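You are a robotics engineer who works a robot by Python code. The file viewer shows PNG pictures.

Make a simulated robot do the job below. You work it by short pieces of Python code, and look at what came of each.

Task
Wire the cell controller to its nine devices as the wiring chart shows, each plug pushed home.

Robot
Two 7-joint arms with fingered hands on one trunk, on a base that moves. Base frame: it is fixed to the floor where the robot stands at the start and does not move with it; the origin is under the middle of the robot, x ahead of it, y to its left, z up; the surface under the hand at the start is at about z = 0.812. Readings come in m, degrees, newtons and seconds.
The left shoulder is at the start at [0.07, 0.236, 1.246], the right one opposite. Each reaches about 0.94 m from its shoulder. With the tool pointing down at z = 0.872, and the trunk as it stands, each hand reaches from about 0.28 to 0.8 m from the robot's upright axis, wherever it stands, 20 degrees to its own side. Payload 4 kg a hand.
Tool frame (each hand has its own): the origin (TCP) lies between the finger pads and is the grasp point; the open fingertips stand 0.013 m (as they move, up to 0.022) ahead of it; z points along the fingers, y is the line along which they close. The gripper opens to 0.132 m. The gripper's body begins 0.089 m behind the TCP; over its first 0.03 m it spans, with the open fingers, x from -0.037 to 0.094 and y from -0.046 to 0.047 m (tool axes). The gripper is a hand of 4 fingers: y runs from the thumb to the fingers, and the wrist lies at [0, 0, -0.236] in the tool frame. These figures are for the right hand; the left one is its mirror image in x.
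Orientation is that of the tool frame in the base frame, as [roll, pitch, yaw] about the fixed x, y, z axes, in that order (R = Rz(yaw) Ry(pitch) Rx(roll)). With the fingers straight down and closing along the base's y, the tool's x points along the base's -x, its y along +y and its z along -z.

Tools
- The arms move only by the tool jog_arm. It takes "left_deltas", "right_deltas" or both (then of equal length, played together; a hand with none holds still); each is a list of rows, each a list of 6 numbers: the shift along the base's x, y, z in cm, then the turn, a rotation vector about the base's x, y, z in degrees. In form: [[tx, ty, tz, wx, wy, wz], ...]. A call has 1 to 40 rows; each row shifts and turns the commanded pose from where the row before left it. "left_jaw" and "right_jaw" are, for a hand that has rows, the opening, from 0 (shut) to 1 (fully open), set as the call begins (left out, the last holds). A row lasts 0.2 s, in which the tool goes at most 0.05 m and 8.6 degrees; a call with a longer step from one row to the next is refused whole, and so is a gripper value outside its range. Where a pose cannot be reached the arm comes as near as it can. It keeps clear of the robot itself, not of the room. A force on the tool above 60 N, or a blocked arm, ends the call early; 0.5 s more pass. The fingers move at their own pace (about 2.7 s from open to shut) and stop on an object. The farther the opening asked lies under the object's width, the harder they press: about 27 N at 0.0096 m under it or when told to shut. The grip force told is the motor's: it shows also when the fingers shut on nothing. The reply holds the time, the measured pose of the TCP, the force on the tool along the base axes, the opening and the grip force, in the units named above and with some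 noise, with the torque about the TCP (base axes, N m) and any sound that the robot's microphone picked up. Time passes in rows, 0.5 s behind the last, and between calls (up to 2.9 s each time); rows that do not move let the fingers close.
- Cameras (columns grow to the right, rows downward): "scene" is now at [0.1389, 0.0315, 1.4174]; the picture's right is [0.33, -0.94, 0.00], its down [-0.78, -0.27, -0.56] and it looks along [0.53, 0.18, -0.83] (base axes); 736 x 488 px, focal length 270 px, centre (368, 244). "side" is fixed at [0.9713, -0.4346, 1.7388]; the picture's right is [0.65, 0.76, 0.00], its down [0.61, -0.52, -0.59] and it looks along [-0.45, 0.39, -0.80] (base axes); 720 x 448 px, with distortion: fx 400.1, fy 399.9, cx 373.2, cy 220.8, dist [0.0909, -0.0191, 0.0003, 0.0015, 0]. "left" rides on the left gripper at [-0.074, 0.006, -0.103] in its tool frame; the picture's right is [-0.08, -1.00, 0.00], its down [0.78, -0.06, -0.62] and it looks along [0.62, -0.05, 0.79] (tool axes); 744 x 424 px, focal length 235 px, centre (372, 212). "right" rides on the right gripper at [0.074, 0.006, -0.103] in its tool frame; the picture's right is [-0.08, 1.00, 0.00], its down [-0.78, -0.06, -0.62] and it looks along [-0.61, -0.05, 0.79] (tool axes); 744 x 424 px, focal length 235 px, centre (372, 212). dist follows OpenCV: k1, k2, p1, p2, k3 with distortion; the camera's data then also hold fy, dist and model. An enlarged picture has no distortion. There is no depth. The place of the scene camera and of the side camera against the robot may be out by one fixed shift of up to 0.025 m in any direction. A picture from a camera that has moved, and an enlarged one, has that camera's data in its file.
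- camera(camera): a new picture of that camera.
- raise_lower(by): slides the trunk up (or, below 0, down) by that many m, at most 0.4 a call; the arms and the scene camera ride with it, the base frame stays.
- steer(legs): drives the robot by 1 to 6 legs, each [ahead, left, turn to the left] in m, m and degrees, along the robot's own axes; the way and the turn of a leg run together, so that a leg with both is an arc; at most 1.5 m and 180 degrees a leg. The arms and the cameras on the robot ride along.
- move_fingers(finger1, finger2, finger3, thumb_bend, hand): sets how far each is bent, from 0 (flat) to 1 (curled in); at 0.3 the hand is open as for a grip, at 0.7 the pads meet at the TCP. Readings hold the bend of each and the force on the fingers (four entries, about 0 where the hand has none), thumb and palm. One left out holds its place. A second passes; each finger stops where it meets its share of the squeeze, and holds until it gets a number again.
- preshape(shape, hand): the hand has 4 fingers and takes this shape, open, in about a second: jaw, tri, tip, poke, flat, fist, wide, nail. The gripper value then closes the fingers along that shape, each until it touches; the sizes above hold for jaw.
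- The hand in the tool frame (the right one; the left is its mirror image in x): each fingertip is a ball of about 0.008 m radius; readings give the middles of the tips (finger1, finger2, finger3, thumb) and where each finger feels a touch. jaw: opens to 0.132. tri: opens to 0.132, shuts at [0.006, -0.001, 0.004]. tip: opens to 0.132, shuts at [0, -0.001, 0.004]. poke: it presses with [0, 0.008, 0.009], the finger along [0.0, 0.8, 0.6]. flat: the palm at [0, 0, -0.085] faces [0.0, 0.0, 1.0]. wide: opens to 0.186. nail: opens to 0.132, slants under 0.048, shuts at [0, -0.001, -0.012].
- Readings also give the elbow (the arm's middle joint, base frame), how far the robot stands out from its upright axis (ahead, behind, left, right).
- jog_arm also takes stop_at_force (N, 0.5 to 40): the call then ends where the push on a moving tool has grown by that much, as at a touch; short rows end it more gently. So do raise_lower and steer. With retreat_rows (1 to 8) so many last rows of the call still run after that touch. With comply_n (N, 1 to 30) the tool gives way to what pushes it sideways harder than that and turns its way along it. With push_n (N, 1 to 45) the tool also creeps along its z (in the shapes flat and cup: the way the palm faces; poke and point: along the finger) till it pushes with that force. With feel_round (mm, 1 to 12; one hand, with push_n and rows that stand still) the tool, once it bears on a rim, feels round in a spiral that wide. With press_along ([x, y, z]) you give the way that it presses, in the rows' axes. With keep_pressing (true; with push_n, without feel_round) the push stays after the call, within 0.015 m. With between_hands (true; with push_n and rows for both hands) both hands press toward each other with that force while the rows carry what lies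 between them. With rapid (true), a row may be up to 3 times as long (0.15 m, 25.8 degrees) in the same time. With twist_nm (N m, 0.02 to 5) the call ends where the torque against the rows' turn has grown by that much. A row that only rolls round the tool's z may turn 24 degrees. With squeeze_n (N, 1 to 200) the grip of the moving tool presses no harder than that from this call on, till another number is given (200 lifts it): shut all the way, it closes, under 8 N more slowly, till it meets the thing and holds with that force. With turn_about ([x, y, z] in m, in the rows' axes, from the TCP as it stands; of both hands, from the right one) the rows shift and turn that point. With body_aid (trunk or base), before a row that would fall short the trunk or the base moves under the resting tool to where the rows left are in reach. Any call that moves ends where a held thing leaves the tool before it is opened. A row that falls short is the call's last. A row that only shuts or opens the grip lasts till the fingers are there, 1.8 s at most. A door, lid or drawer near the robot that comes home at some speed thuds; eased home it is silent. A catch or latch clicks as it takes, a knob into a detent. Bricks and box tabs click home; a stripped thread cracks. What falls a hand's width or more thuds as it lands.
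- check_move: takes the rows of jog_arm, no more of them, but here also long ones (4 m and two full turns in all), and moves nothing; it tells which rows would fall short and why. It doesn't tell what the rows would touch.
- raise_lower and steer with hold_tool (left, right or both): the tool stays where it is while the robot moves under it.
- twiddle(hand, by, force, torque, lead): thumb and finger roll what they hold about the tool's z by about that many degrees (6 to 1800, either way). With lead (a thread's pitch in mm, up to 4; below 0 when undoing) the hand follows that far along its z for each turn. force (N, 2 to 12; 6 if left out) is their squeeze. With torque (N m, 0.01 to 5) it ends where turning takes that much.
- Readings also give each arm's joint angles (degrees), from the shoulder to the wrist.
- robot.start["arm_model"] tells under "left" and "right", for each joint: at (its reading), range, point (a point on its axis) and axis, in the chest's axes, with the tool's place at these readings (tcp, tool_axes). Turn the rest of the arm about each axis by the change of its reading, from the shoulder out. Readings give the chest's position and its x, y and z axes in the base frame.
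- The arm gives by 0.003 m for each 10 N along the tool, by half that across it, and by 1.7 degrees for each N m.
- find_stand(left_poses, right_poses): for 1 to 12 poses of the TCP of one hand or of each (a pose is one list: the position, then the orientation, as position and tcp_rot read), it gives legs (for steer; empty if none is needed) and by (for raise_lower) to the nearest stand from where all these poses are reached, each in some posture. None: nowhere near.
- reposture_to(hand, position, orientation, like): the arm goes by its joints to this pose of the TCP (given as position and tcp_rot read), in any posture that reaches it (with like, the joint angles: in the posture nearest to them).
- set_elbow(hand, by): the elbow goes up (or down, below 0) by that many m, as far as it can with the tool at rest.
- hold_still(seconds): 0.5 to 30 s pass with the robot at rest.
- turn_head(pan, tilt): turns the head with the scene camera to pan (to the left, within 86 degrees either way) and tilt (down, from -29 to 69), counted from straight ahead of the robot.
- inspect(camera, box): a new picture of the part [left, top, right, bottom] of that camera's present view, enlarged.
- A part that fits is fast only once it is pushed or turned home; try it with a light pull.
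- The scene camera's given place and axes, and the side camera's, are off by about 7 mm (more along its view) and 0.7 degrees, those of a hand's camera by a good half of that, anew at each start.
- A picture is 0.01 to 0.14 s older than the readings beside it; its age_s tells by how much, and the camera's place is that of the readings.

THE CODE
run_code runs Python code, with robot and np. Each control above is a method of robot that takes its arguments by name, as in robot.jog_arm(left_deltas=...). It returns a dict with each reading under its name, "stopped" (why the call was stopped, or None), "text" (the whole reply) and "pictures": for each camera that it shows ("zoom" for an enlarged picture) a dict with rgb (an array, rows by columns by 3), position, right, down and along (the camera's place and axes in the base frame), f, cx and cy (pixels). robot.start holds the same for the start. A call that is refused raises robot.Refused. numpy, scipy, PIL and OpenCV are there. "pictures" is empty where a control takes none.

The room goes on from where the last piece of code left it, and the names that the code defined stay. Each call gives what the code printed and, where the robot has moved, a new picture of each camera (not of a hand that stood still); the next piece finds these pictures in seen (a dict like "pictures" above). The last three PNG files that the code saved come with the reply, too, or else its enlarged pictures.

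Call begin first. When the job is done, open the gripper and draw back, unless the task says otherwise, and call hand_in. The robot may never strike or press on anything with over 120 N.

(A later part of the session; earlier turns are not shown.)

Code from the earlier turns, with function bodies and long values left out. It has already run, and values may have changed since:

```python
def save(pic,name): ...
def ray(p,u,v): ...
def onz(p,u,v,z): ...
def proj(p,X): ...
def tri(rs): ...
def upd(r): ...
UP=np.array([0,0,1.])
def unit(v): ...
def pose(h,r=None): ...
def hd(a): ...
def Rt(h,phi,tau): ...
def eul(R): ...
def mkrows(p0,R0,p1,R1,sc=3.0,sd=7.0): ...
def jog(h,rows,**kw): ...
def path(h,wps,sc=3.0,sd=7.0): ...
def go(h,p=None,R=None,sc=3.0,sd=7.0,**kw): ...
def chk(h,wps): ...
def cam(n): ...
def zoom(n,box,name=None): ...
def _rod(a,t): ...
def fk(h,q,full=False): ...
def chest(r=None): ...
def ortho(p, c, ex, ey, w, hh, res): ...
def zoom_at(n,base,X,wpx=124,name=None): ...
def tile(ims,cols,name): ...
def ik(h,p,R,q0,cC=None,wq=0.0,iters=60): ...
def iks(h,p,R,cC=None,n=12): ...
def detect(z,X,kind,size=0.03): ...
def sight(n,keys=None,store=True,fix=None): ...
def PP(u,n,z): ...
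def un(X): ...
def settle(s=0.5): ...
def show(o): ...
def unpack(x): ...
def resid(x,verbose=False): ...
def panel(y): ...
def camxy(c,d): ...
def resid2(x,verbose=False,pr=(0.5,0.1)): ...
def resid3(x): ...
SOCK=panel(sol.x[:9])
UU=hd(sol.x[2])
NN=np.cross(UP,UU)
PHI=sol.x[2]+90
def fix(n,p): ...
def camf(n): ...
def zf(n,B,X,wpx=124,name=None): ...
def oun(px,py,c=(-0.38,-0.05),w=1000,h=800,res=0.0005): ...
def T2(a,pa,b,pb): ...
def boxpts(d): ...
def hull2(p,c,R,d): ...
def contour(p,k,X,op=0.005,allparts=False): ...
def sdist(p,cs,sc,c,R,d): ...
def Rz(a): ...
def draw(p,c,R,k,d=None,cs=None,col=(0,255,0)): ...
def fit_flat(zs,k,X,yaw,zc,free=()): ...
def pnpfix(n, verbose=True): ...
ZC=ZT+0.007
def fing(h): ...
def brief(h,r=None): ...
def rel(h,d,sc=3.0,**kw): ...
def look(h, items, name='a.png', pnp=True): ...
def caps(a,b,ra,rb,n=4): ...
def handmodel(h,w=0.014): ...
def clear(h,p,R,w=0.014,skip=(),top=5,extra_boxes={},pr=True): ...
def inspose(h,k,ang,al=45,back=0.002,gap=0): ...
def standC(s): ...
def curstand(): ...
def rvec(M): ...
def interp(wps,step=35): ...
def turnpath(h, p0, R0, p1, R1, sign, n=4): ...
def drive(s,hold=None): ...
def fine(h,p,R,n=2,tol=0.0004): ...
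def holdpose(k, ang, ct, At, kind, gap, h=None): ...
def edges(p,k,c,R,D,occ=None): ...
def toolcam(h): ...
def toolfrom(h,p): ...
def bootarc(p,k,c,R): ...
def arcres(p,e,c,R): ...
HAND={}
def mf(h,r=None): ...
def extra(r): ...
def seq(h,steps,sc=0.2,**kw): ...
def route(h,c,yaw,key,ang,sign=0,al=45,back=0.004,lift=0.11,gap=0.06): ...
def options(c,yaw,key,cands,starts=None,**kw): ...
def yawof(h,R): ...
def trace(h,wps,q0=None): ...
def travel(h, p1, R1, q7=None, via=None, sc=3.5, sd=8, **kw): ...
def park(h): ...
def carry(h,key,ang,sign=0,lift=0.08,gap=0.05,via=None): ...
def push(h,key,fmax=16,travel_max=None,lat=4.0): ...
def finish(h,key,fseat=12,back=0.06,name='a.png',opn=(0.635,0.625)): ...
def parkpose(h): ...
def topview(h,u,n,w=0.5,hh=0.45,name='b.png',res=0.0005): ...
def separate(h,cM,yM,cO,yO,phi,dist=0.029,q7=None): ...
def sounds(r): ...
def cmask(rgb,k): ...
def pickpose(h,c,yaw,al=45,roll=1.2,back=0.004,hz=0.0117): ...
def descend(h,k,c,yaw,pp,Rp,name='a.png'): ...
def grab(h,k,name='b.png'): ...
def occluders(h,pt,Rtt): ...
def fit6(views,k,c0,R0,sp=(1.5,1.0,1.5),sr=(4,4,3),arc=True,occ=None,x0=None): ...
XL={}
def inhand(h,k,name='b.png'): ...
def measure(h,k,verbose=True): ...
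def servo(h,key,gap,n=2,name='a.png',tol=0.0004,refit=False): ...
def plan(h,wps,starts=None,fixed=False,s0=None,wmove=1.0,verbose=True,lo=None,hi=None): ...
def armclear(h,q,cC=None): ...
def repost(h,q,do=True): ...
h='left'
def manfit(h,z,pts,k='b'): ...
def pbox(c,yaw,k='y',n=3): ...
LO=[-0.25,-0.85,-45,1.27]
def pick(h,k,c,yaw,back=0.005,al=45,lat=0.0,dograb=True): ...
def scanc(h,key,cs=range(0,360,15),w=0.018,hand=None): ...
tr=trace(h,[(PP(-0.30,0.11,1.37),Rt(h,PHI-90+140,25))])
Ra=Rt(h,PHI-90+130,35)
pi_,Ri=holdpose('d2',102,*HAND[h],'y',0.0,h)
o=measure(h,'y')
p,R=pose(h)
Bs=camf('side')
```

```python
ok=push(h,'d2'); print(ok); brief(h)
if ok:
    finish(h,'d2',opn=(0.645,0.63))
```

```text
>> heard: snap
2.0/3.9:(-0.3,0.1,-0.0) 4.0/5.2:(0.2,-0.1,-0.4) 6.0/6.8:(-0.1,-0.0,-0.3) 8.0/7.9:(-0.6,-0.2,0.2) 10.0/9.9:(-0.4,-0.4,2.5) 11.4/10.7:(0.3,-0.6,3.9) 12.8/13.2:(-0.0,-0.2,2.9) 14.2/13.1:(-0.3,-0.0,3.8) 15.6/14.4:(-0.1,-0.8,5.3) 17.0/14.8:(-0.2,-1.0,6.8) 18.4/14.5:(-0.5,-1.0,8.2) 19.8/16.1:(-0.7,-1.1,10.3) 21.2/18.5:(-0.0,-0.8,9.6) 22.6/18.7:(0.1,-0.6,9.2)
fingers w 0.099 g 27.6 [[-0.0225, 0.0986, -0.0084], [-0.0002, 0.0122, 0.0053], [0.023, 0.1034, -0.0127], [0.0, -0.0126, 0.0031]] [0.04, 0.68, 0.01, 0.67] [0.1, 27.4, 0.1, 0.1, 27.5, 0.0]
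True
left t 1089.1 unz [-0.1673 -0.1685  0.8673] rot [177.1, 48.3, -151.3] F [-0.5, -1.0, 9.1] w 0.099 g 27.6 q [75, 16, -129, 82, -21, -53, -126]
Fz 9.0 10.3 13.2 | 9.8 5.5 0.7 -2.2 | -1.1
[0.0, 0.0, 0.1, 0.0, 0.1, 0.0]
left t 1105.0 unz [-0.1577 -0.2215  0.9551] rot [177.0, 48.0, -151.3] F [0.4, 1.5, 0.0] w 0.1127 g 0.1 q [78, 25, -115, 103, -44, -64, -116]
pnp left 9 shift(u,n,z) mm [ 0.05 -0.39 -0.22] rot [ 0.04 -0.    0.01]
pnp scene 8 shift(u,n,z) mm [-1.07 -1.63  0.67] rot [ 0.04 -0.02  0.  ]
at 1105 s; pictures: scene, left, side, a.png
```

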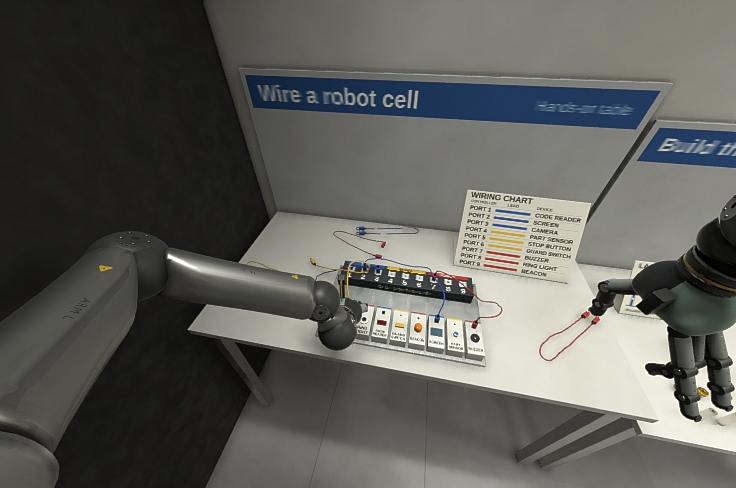

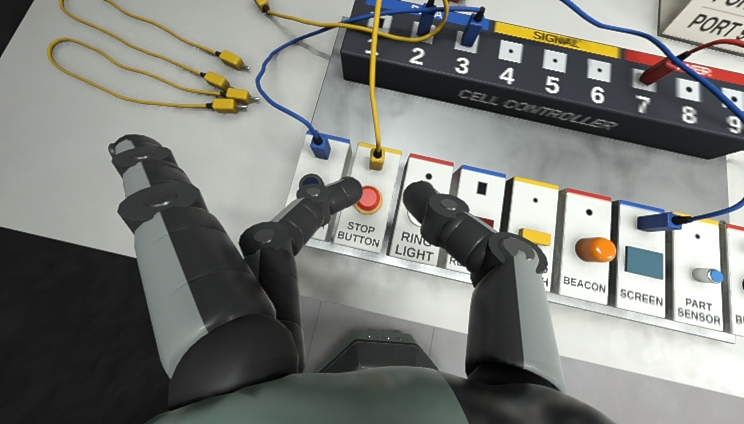

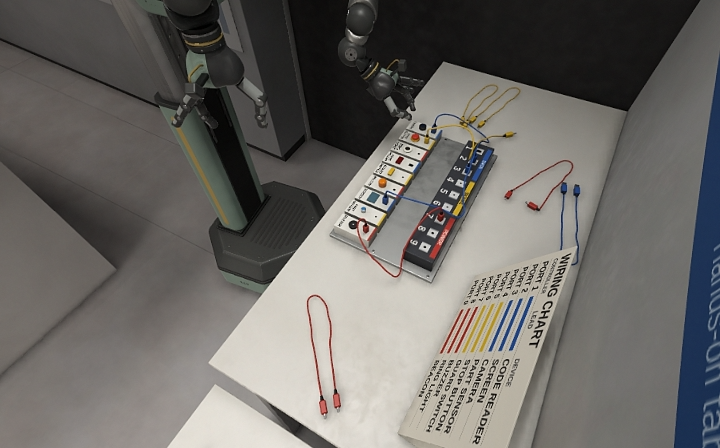

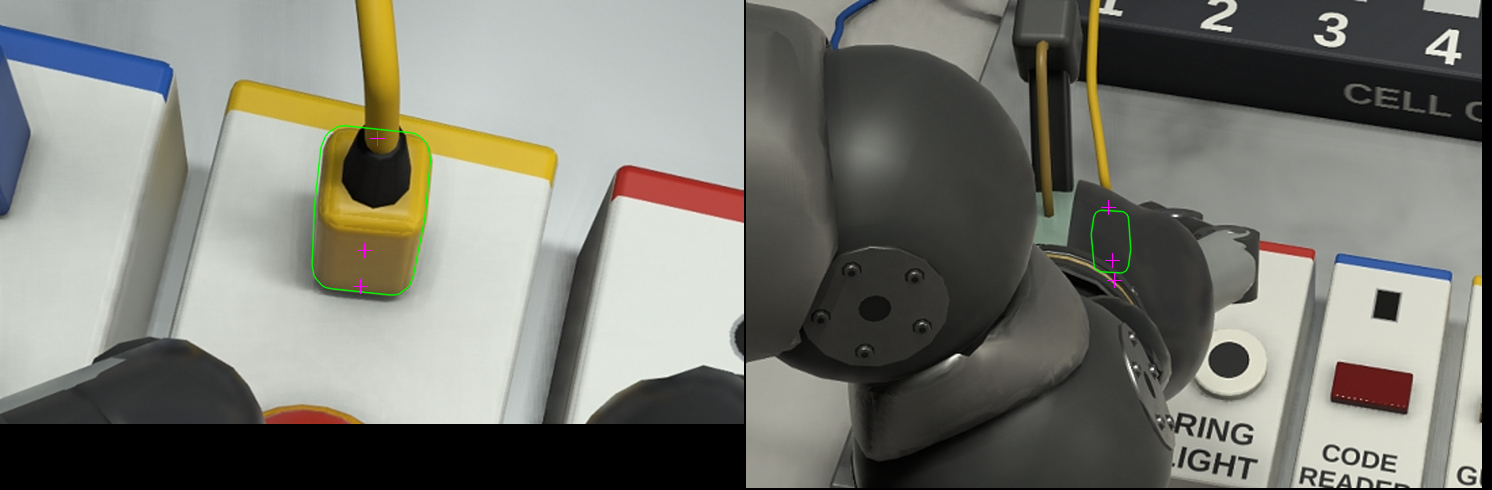

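```python
rel(h,UP*0.11); r=upd(robot.preshape(shape='tip',hand=h))
drive([0.08,-0.60,12,1.40]); 
r=travel(h,PP(-0.31,-0.02,1.03),Rt(h,PHI-90+130,30)); settle(); brief(h)
r=upd(robot.turn_head(pan=8,tilt=50))
topview(h,-0.30,0.0,0.56,0.44,'b.png')
```

```text
stand [ 0.0789 -0.6002 12.0321  1.4062]
left t 1112.7 unz [-0.3111 -0.0221  1.0298] rot [179.9, 30.1, -118.9] F [0.7, -0.7, -0.2] w 0.132 g 0.0 q [83, 38, -96, 91, -74, -36, -101]
at 1114 s; pictures: scene, right, left, side, b.png
```

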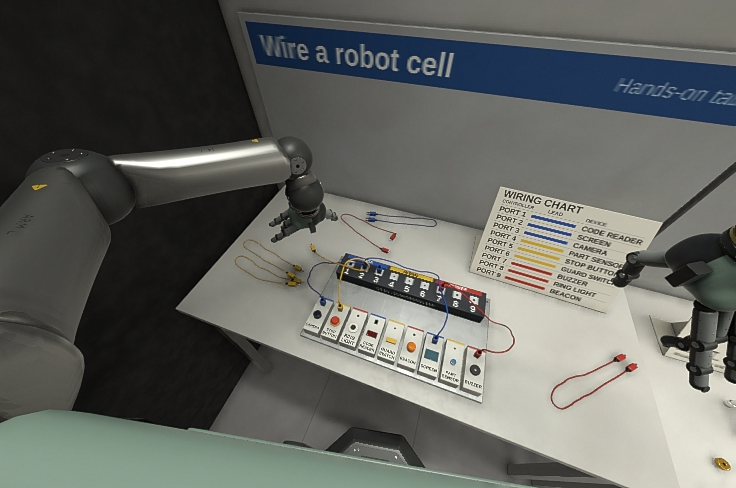

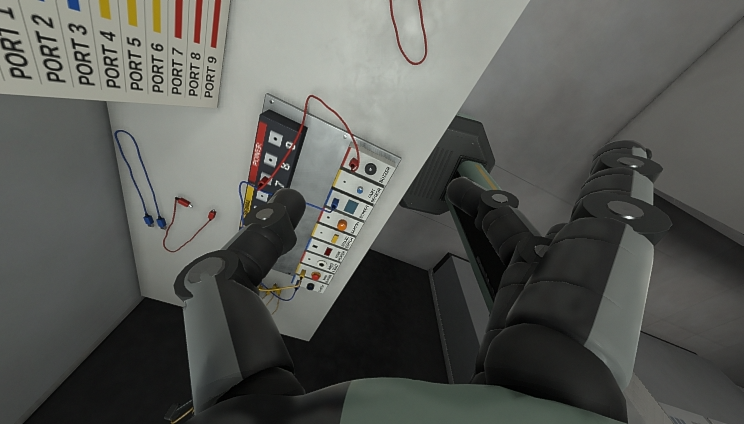

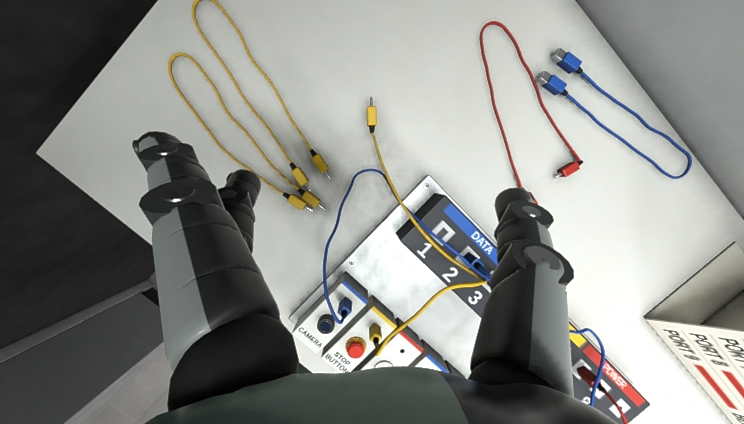

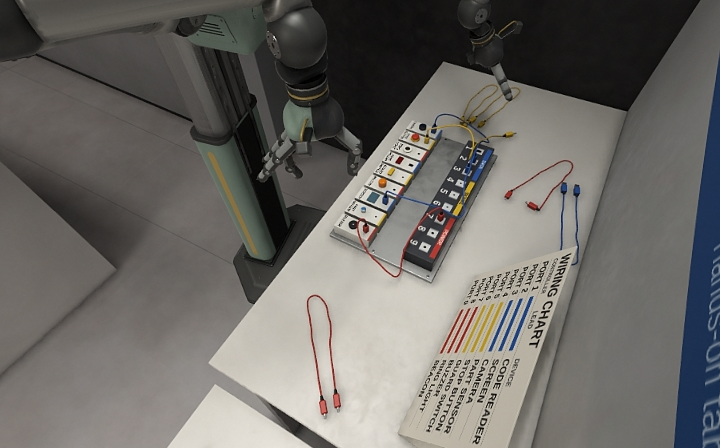

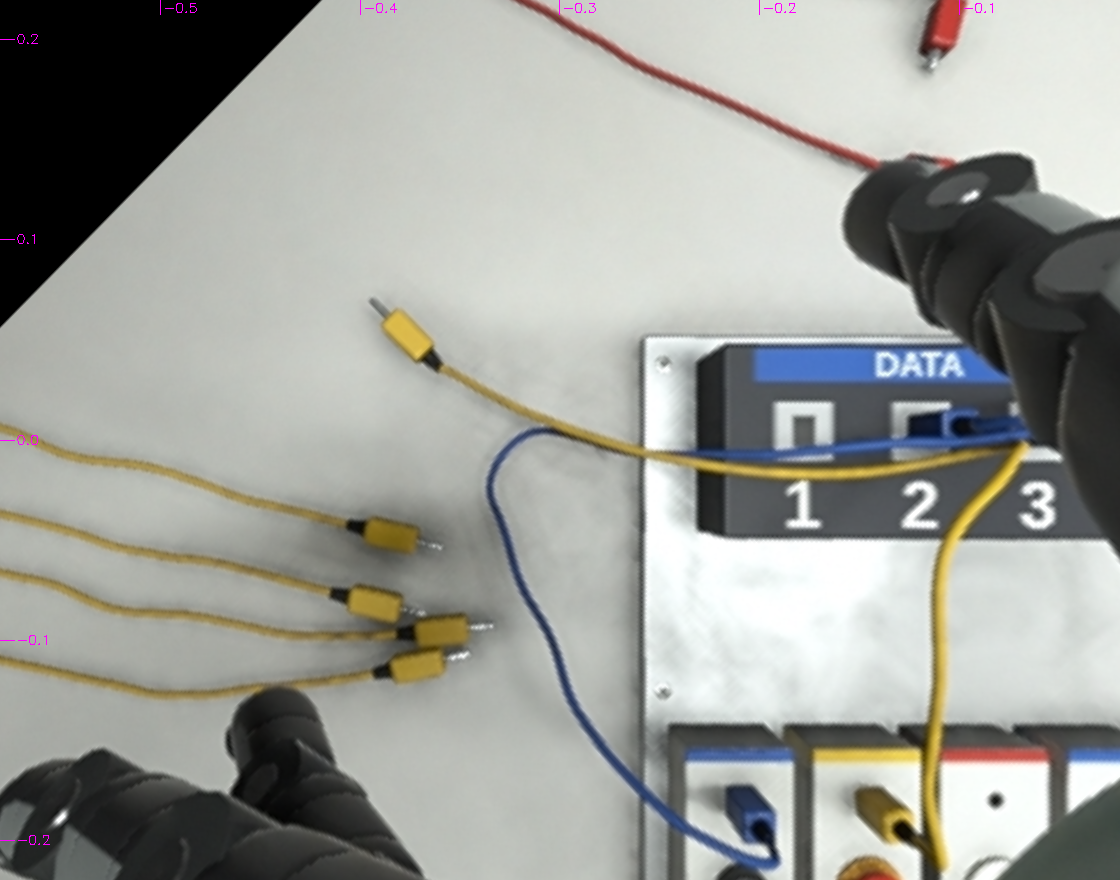

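```python
(c,yaw),=look(h,[('y',PP(-0.377,0.053,ZC),PHI-90+133)])
scanc(h,'p5',range(45,200,10))
O=options(c,yaw,'p5',[('left',110,1),('left',110,-1)],wmove=0.4,lo=LO,starts=[[83,38,-96,91,-74,-36,q7] for q7 in(-60,60)]+[[40,35,-61,61,-9,-51,6]])
```

```text
pnp left 1 shift(u,n,z) mm [-0.01 -0.34  0.14] rot [-0.01  0.01 -0.01]
y [-0.3757  0.051   0.8073] yaw 66.4 panel 135.1 err 0.1
p5 45:tail_p3/outer -3 | 55:tail_p3/outer -8 | 65:plug_p3/outer -13 | 75:plug_p3/outer -10 | 85:tail_p3/outer -7 | 95:tail_p3/outer -5 | 105:ctrl/ttip 7 | 115:ctrl/ttip 7 | 125:ctrl/ttip 7 | 135:ctrl/ttip 7 | 145:ctrl/ttip 7 | 155:tail_p7/palm 0 | 165:tail_p7/palm -3 | 175:tail_p7/palm -1 | 185:tail_p7/palm -2 | 195:tail_p7/outer -2
== left 110 1
   pick plate/cam 10, ctrl/cam 16 | ins ctrl/ttip 8, ctrl/ftip 8, ctrl/outer 14, ctrl/fing 18
   cost 0.5 stand [ 0.14 -0.59 16.16  1.38] margin 29 [35, 17, -44, 48, 9, -45, -28] [62, 8, -103, 80, -40, -66, -128]
   cost 0.5 stand [ 0.23 -0.55 24.84  1.35] margin 26 [44, 19, -52, 44, -6, -40, -19] [77, 10, -117, 92, -44, -56, -114]
== left 110 -1
   pick plate/cam 10, ctrl/cam 16 | ins ctrl/ttip 8, ctrl/ftip 8, ctrl/outer 14, ctrl/fing 18
   cost 0.5 stand [ 0.1  -0.63  9.11  1.38] margin 30 [52, 27, -82, 49, -17, -46, 27] [33, 7, -72, 76, 34, -70, 139]
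   cost 0.5 stand [ 0.12 -0.6   9.91  1.41] margin 30 [46, 28, -77, 48, -9, -44, 18] [24, 7, -67, 78, 44, -63, 125]
at 1114 s; pictures: a.png
```

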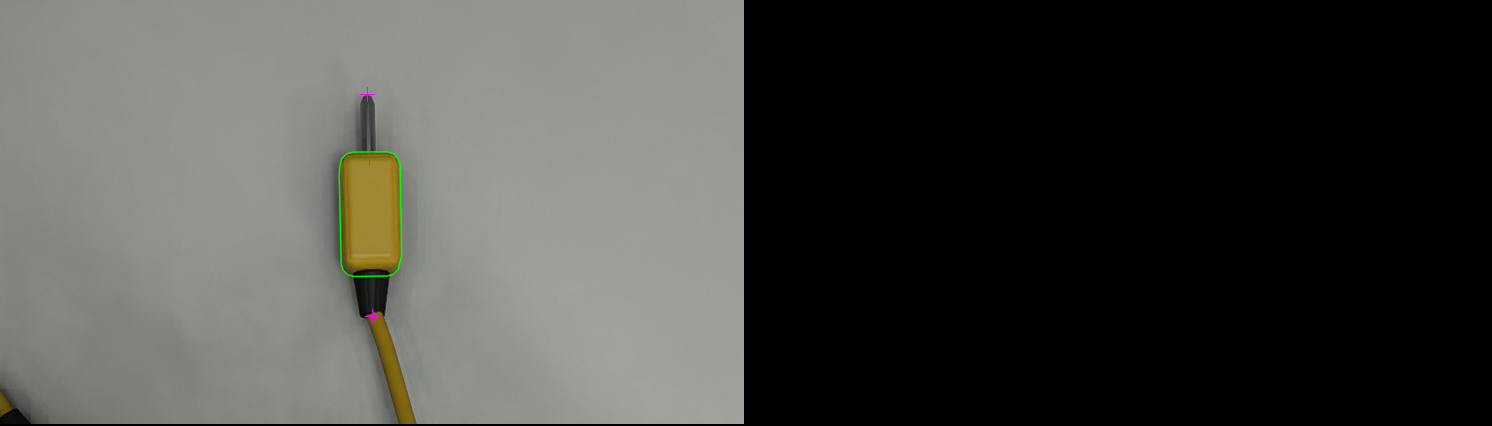

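```python
drive([0.12,-0.59,15,1.38])
pp,Rp=pickpose(h,c,yaw,back=0.005)
r=travel(h,pp+UP*0.2,Rp,q7=30,jaw=0.18); brief(h)
go(h,pp+UP*0.1,Rp,sc=2)
ok=pick(h,'y',c,yaw)
```

```text
stand [ 0.1224 -0.5891 14.9412  1.3814]
left t 1121.9 unz [-0.3682  0.0472  1.0149] rot [178.3, -45.2, 68.0] F [-0.1, -0.4, -0.2] w 0.0242 g 0.0 q [56, 36, -59, 80, -53, -65, 36]
y [-0.3778  0.0527  0.8073] yaw 66.7 panel 135.4 err 0.05
seen off [-0.1  0.7 -0.9  0.1 -0.2 -0.1] lateral fix 0.9 height 21.1
   >> stopped in row 12 (left hand): the force on the tool changed by as much as was asked; the commanded pose now lies on the row's line, as far along as the tool got
touch dz mm 0.5
F [-0.3  0.4  2.6] [0.0, 0.0, 0.0, 0.1, 2.5, 0.0] [None, None, None, [-0.0058, -0.0252, 0.0155]]
ok True
tip w 0.0071 g 11.8 [[-0.0226, 0.0868, 0.0005], [-0.0003, 0.011, 0.0048], [0.0224, 0.0769, 0.0042], [0.0, -0.0142, 0.0043]] [0.17, 0.68, 0.27, 0.67] [0.0, 12.4, 0.0, 0.0, 12.5, 0.0]
tip w 0.0071 g 11.9 [[-0.0231, 0.084, 0.0015], [-0.0003, 0.011, 0.0048], [0.0224, 0.0769, 0.0042], [0.0, -0.0142, 0.0043]] [0.2, 0.68, 0.27, 0.67] [0.0, 12.4, 0.0, 0.1, 12.4, 0.0]
fingers w 0.1044 g 12.1 [[-0.0234, 0.1021, -0.0115], [-0.0003, 0.011, 0.0048], [0.023, 0.1039, -0.013], [0.0, -0.0142, 0.0043]] [0.01, 0.68, 0.0, 0.67] [0.0, 12.4, 0.0, 0.0, 12.4, 0.0]
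fit [-1.1 -1.  -0.2  1.   0.8  1.1] pinch in plug axes [-4.   0.7  4.9]
left t 1141.5 unz [-0.3725  0.0481  0.844 ] rot [177.9, -45.2, 68.1] F [0.2, -0.3, -0.2] w 0.1044 g 12.1 q [53, 29, -81, 58, -19, -50, 25]
at 1142 s; pictures: scene, right, left, side, c.png, a.png, b.png
```

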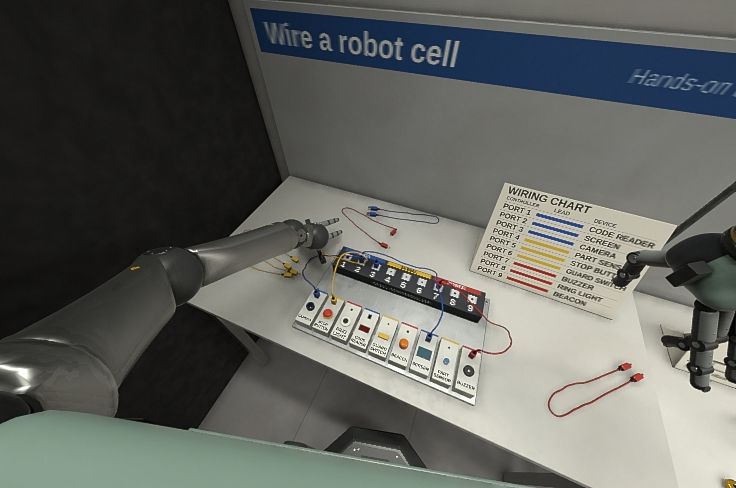

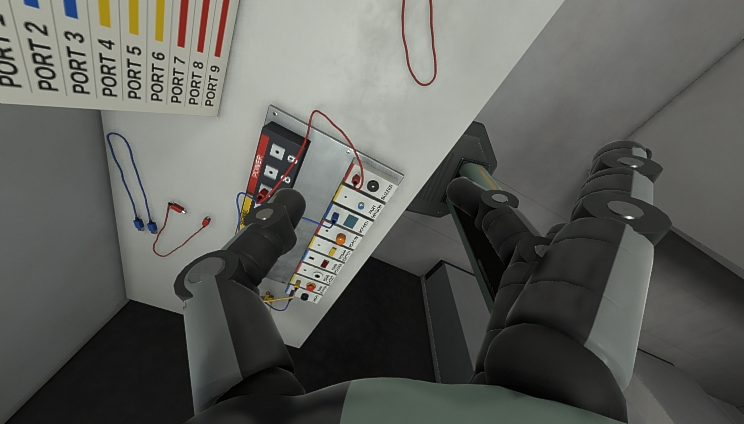

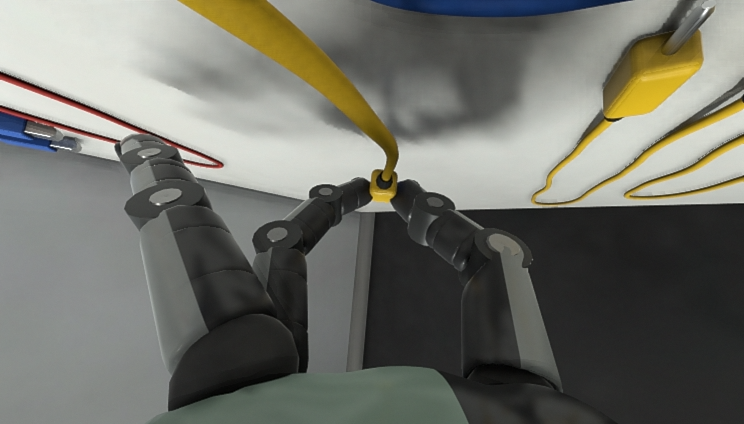

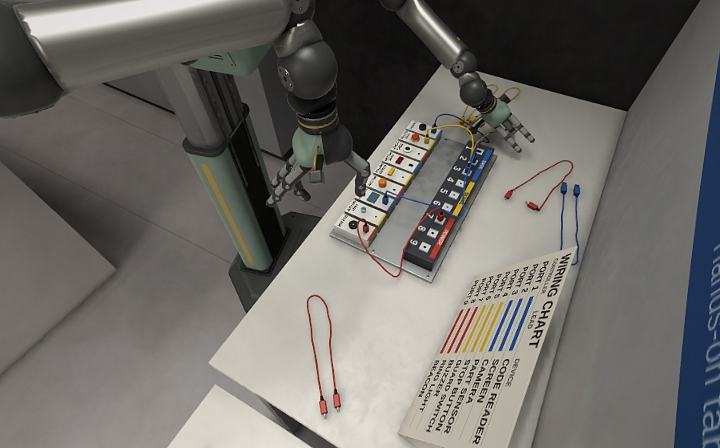

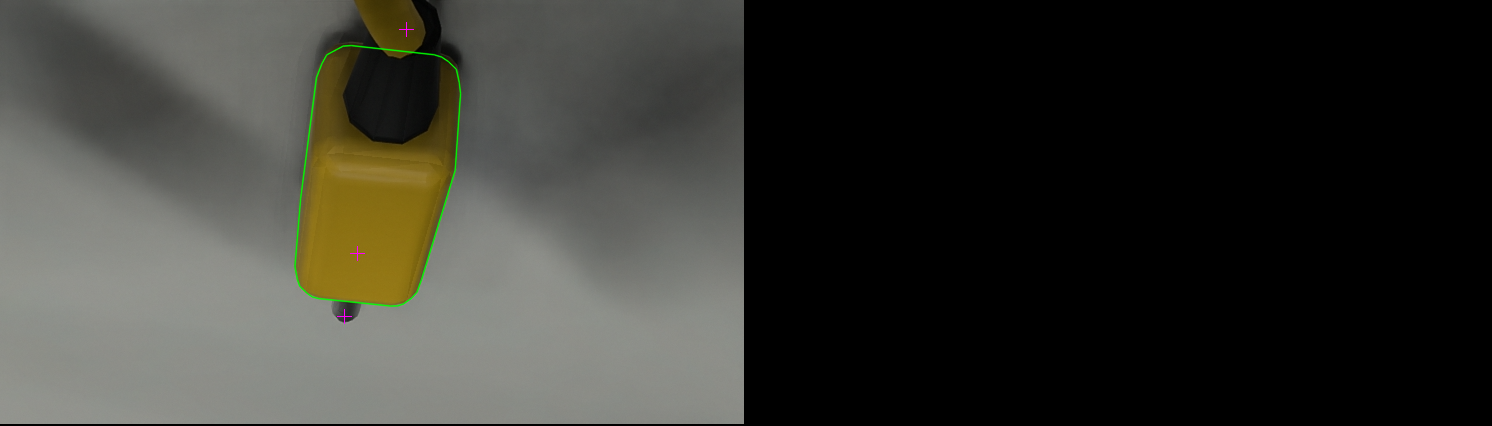

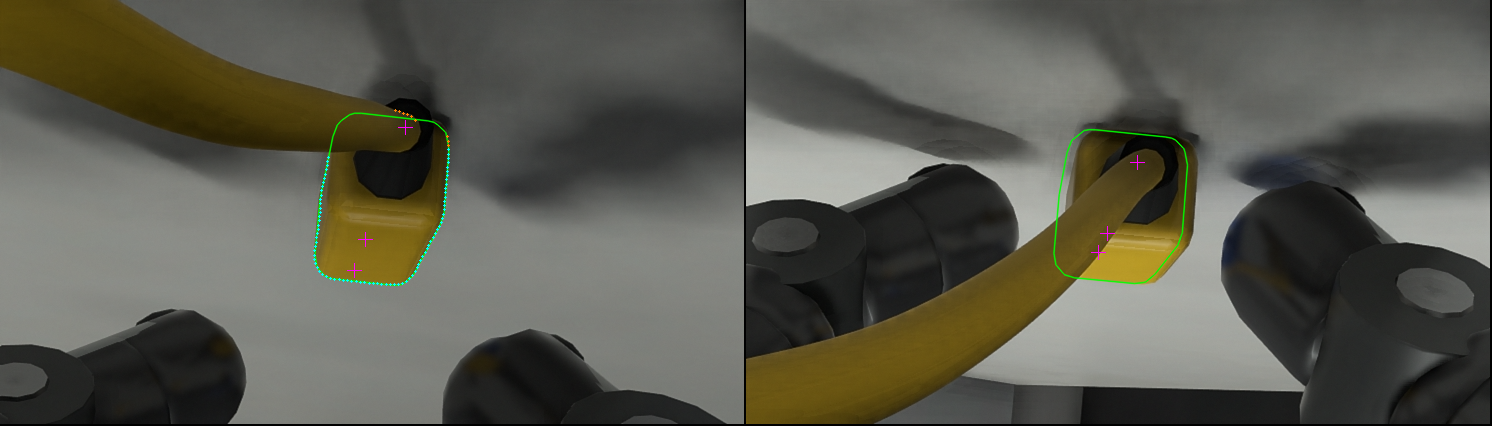

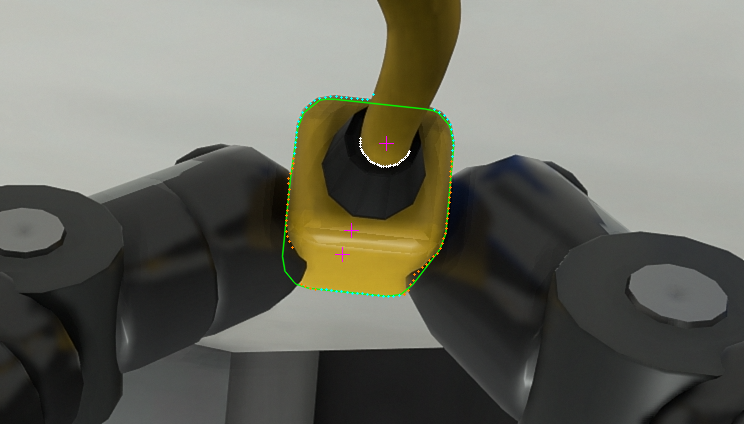

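```python
p0,R0=pose(h); p1,R1=holdpose('p5',110,*HAND[h],'y',0.0,h)
w=[(p0+UP*0.16,R0)]+turnpath(h,p0+UP*0.16,R0,PP(-0.20,0.0,1.07),R1,1,4)+[(PP(-0.02,-0.04,1.05),R1)]
tr=trace(h,w); print(max(t[1] for t in tr),min(t[2] for t in tr),tr[-1][0].round())
r=jog(h,path(h,w,sc=1.8,sd=6)); settle(1); brief(h); fing(h)
```

```text
5.980312766364444e-16 4.052938937292083 [  97.    2. -114.  104.  -80.  -41.  -70.]
left t 1154.7 unz [-0.0204 -0.0383  1.0486] rot [178.3, 44.5, -141.1] F [1.3, -0.4, 0.1] w 0.1054 g 12.4 q [103, -2, -121, 105, -74, -37, -66]
fingers w 0.1054 g 12.4 [[-0.0232, 0.103, -0.013], [-0.0003, 0.011, 0.0048], [0.023, 0.1039, -0.013], [0.0, -0.0142, 0.0043]] [0.0, 0.68, 0.0, 0.67] [0.0, 12.1, 0.1, 0.0, 12.1, 0.0]
at 1155 s; pictures: scene, left, side
```

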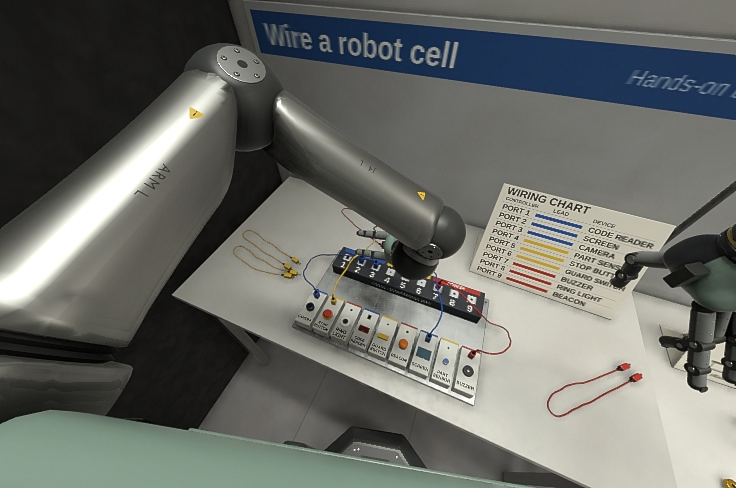

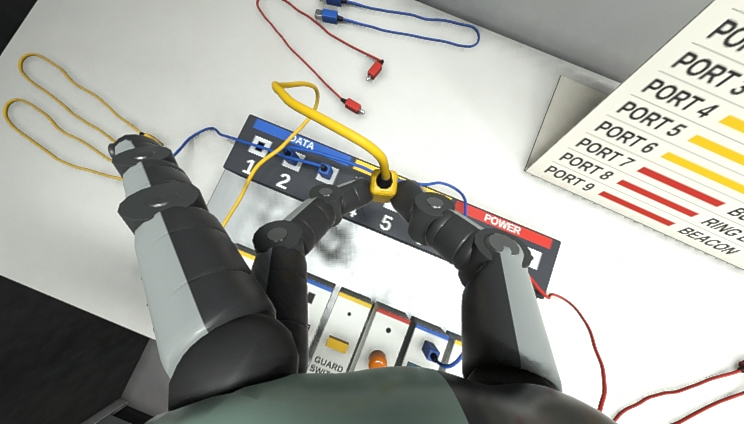

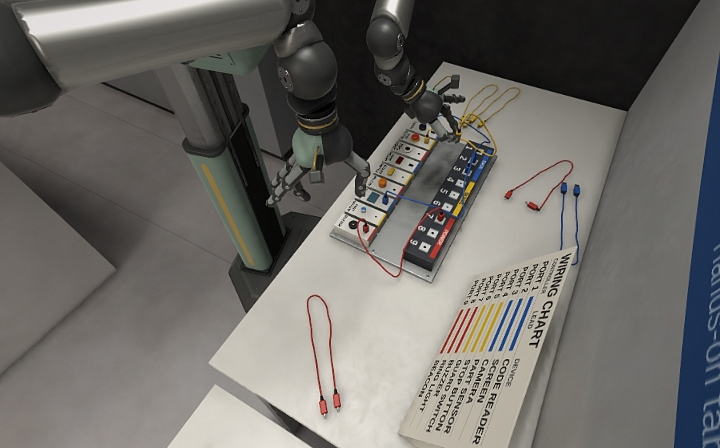

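```python
r=jog(h,path(h,[(p1+UP*0.08-NN*0.055,R1),(p1+UP*0.03-NN*0.055,R1)],sc=1.2,sd=4),stop_at_force=4); settle(1); brief(h)
XL[h]=None
o=measure(h,'y'); print(o[4].round(2)); save({'rgb':o[5]},'b.png')
B=camf('side'); zf('side',B,SOCK['p5']+UP*0.03,110,'c.png')
```

```text
left t 1161.9 unz [ 0.0023 -0.0641  0.907 ] rot [178.6, 44.1, -140.5] F [0.1, -0.4, 0.1] w 0.1054 g 11.8 q [84, -8, -128, 92, -68, -49, -70]
pnp left 7 shift(u,n,z) mm [ 0.68 -0.95 -0.03] rot [0.04 0.02 0.12]
[-0.41  0.08  0.08 -0.58 -1.   -0.13]
at 1162 s; pictures: scene, left, side, b.png, c.png
```

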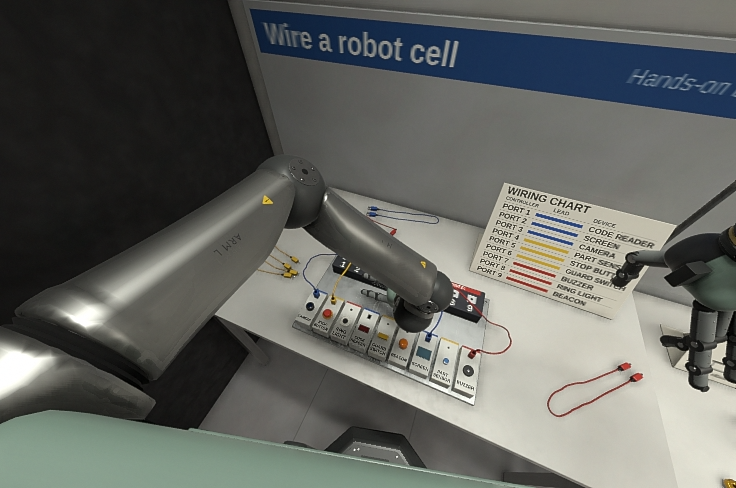

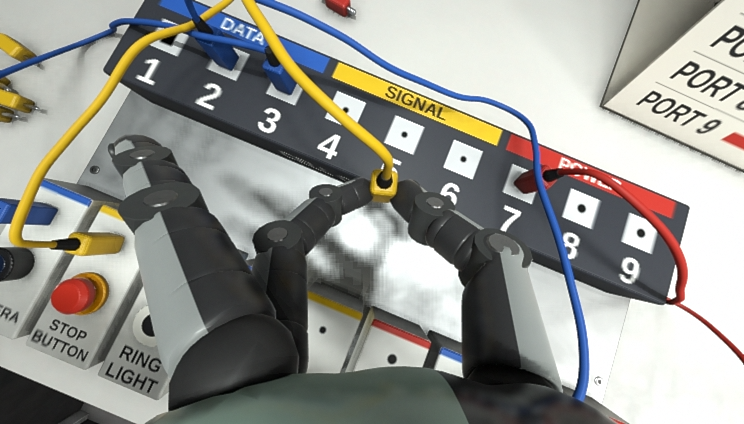

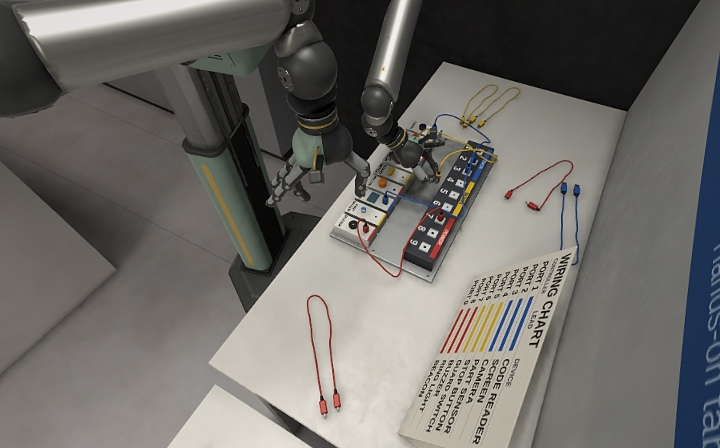

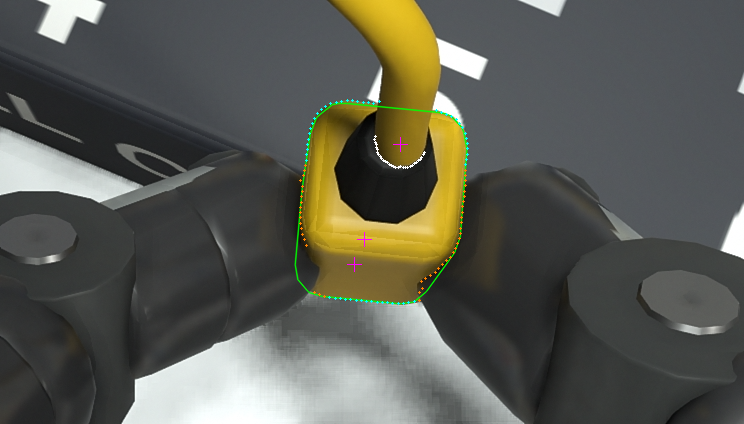

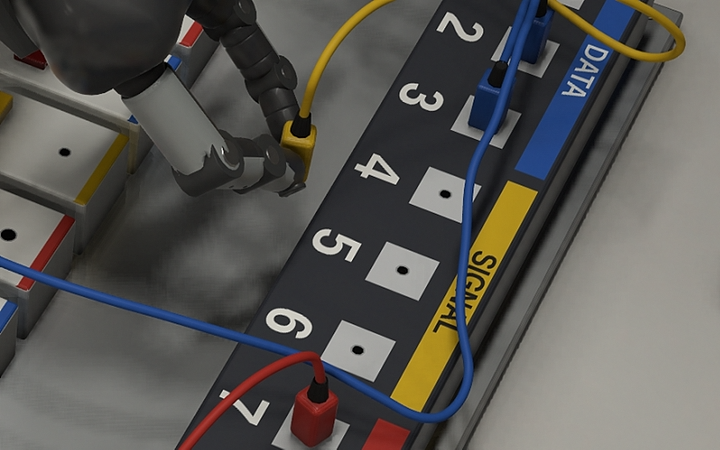

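```python
p1,R1=holdpose('p5',110,*HAND[h],'y',0.0,h)
r=jog(h,path(h,[(p1+UP*0.026,R1)],sc=0.6,sd=4),stop_at_force=4)
e=servo(h,'p5',0.004,n=3); brief(h)
B=camf('side'); zf('side',B,SOCK['p5']+UP*0.015,60,'c.png')
```

```text
pnp left 4 shift(u,n,z) mm [-0.84  0.31  0.75] rot [ 0.05 -0.    0.03]
pts 4 fit [0. 0. 0. 0. 0. 0.] tip err mm [-0.2   1.51 12.73] tilt u,n [-0.   0.2] twist 0
pts 3 fit [0. 0. 0. 0. 0. 0.] tip err mm [ 0.72 -0.34  4.1 ] tilt u,n [-0.  -0.2] twist 0
pts 3 fit [0. 0. 0. 0. 0. 0.] tip err mm [-0.49  0.25  3.95] tilt u,n [ 0.  -0.2] twist 0
pts 3 fit [0. 0. 0. 0. 0. 0.] tip err mm [ 0.16 -0.25  4.11] tilt u,n [0.2 0.4] twist 0
left t 1168.4 unz [ 0.0011 -0.0091  0.8937] rot [179.1, 45.4, -140.1] F [-0.9, 0.0, 0.5] w 0.1054 g 12.4 q [80, -6, -126, 81, -58, -50, -86]
at 1168 s; pictures: scene, left, side, a.png, c.png
```

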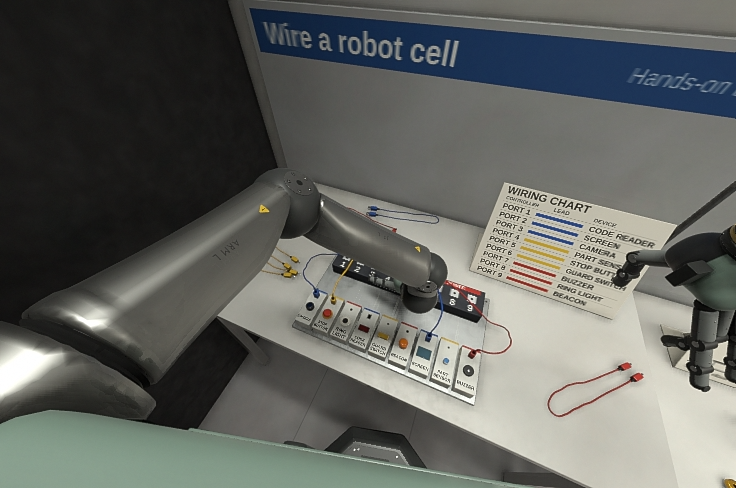

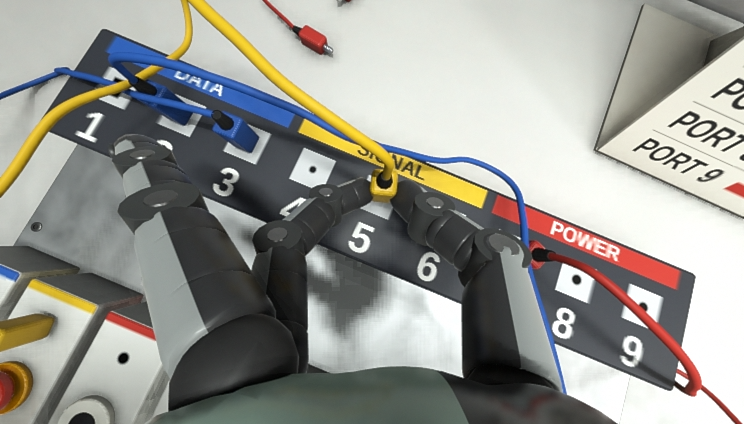

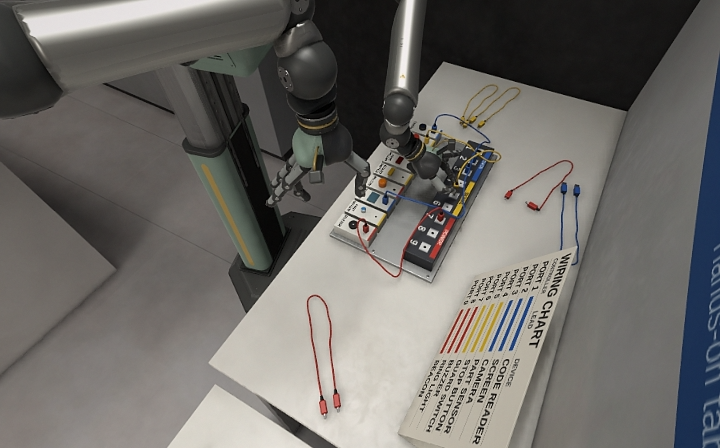

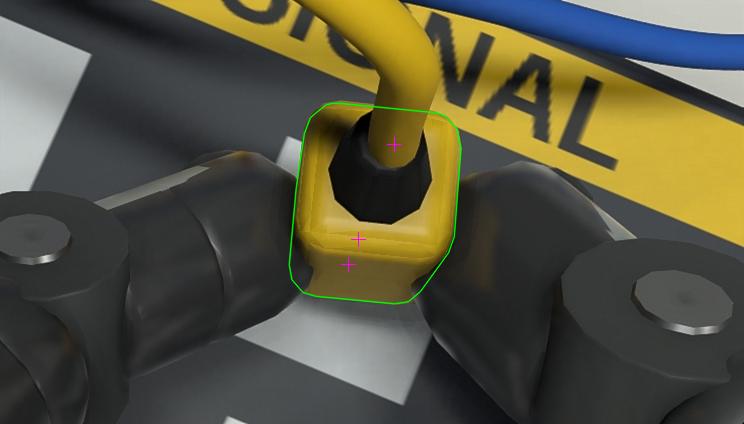

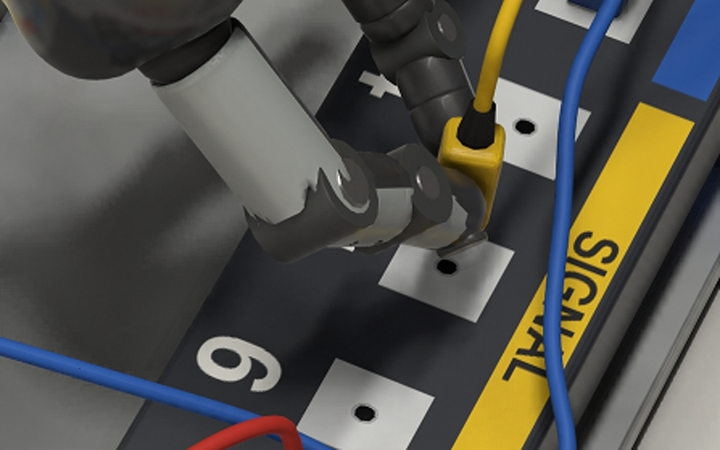

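```python
ok=push(h,'p5'); print(ok); brief(h)
if ok:
    finish(h,'p5',opn=(0.645,0.63))
```

```text
>> heard: snap
2.0/1.2:(-0.1,0.0,-0.3) 4.0/2.4:(0.4,-0.2,-0.2) 6.0/3.8:(0.2,-0.3,-0.1) 8.0/7.6:(-0.6,0.0,0.2) 10.0/8.9:(-0.8,-0.5,2.1) 11.4/9.1:(-0.4,-0.4,2.7) 12.8/11.1:(-0.5,-0.4,3.1) 14.2/11.5:(-0.3,-0.3,2.6) 15.6/13.8:(-0.2,-0.6,4.4) 17.0/14.3:(-0.7,-0.6,5.6) 18.4/14.9:(-0.3,-0.3,7.4) 19.8/14.4:(-0.7,-0.6,9.3) 21.2/17.7:(-1.4,-1.2,11.0) 22.6/18.0:(-1.7,-1.5,11.8) 24.0/19.6:(-0.7,-0.9,8.7)
fingers w 0.1052 g 14.4 [[-0.0232, 0.103, -0.013], [-0.0003, 0.011, 0.0048], [0.023, 0.1039, -0.013], [0.0001, -0.0146, 0.0032]] [0.0, 0.68, 0.0, 0.67] [0.0, 14.9, 0.0, 0.1, 13.9, 0.0]
True
left t 1185.9 unz [ 0.0025 -0.0079  0.8741] rot [179.1, 45.8, -140.1] F [-1.4, 1.7, 8.9] w 0.1052 g 14.4 q [76, -5, -124, 78, -54, -53, -92]
Fz 9.9 11.7 11.9 14.1 | 12.2 7.6 3.5 1.1 -1.3 -2.8 | -1.3
[0.0, 0.0, 0.0, 0.0, 0.0, 0.1]
left t 1205.2 unz [ 0.0166 -0.0564  0.9666] rot [179.2, 45.4, -140.0] F [0.5, -0.8, -0.3] w 0.1128 g 0.0 q [84, -5, -116, 95, -81, -52, -68]
pnp left 5 shift(u,n,z) mm [ 0.53 -0.28 -0.18] rot [0.01 0.01 0.08]
pnp scene 6 shift(u,n,z) mm [-2.39 -1.1  -0.22] rot [ 0.07 -0.01  0.02]
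at 1205 s; pictures: scene, left, side, a.png
```

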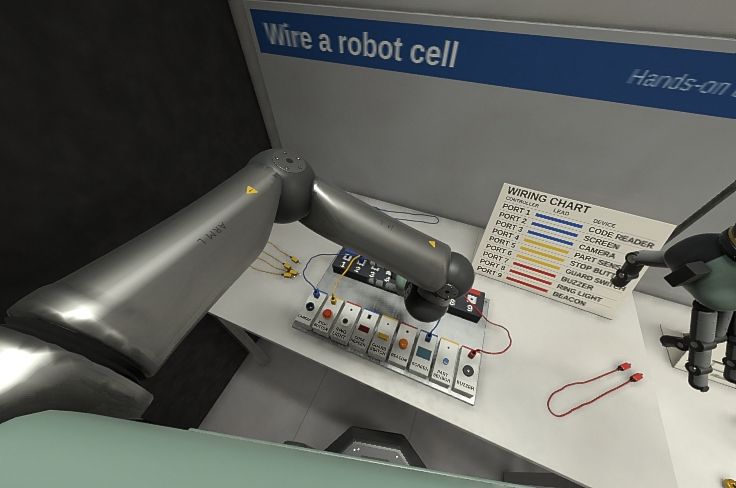

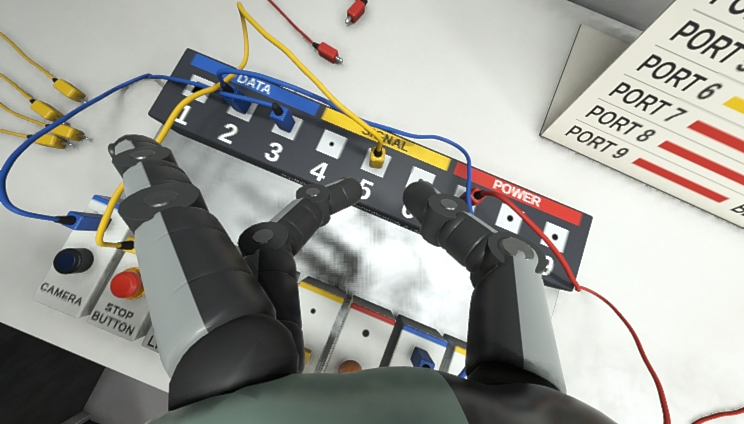

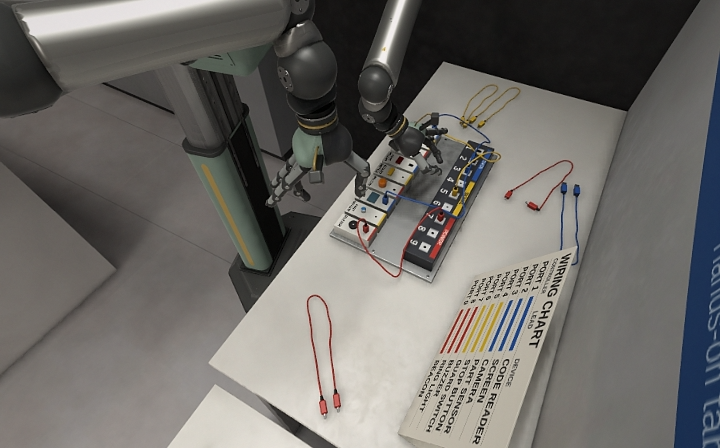

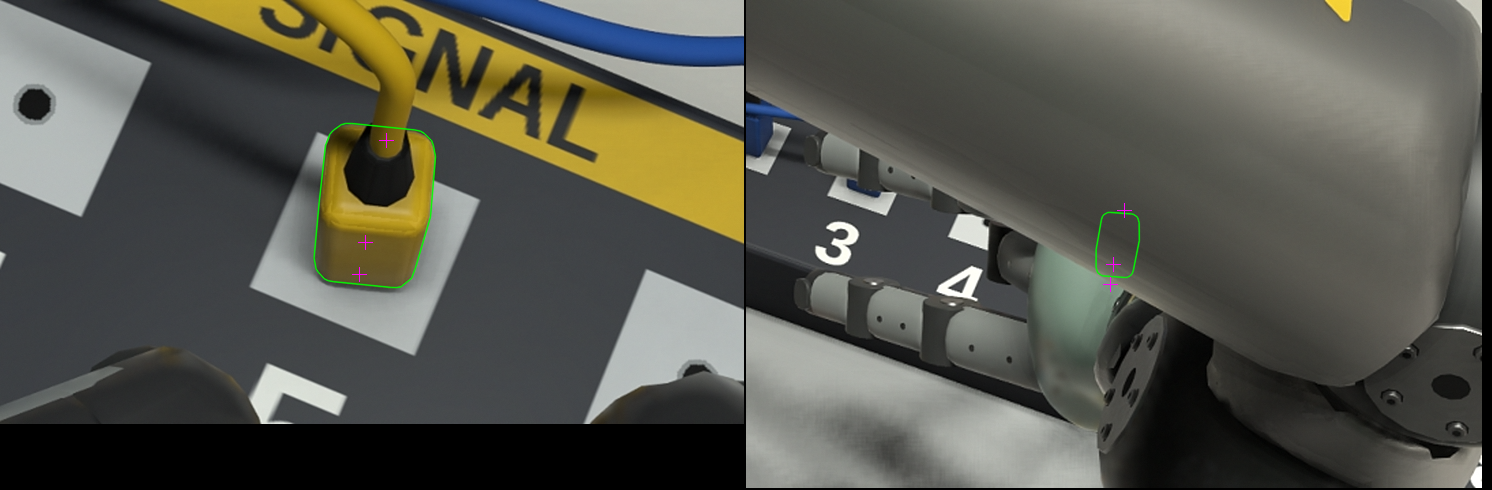

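```python
rel(h,UP*0.10+NN*0.03-UU*0.03); r=upd(robot.preshape(shape='tip',hand=h))
drive([0.05,-0.50,5,1.32],hold='left')
r=travel(h,PP(-0.16,0.13,1.02),Rt(h,PHI-90+80,30)); settle(); brief(h)
r=upd(robot.turn_head(pan=3,tilt=50))
topview(h,-0.15,0.19,0.5,0.36,'b.png')
```

```text
stand [ 0.0524 -0.4999  4.9673  1.3243]
left t 1216.1 unz [-0.1608  0.1268  1.018 ] rot [-179.6, 30.1, -168.4] F [1.0, 0.6, -0.3] w 0.1322 g 0.1 q [111, 35, -125, 104, -45, -13, -129]
at 1217 s; pictures: scene, right, left, side, b.png
```

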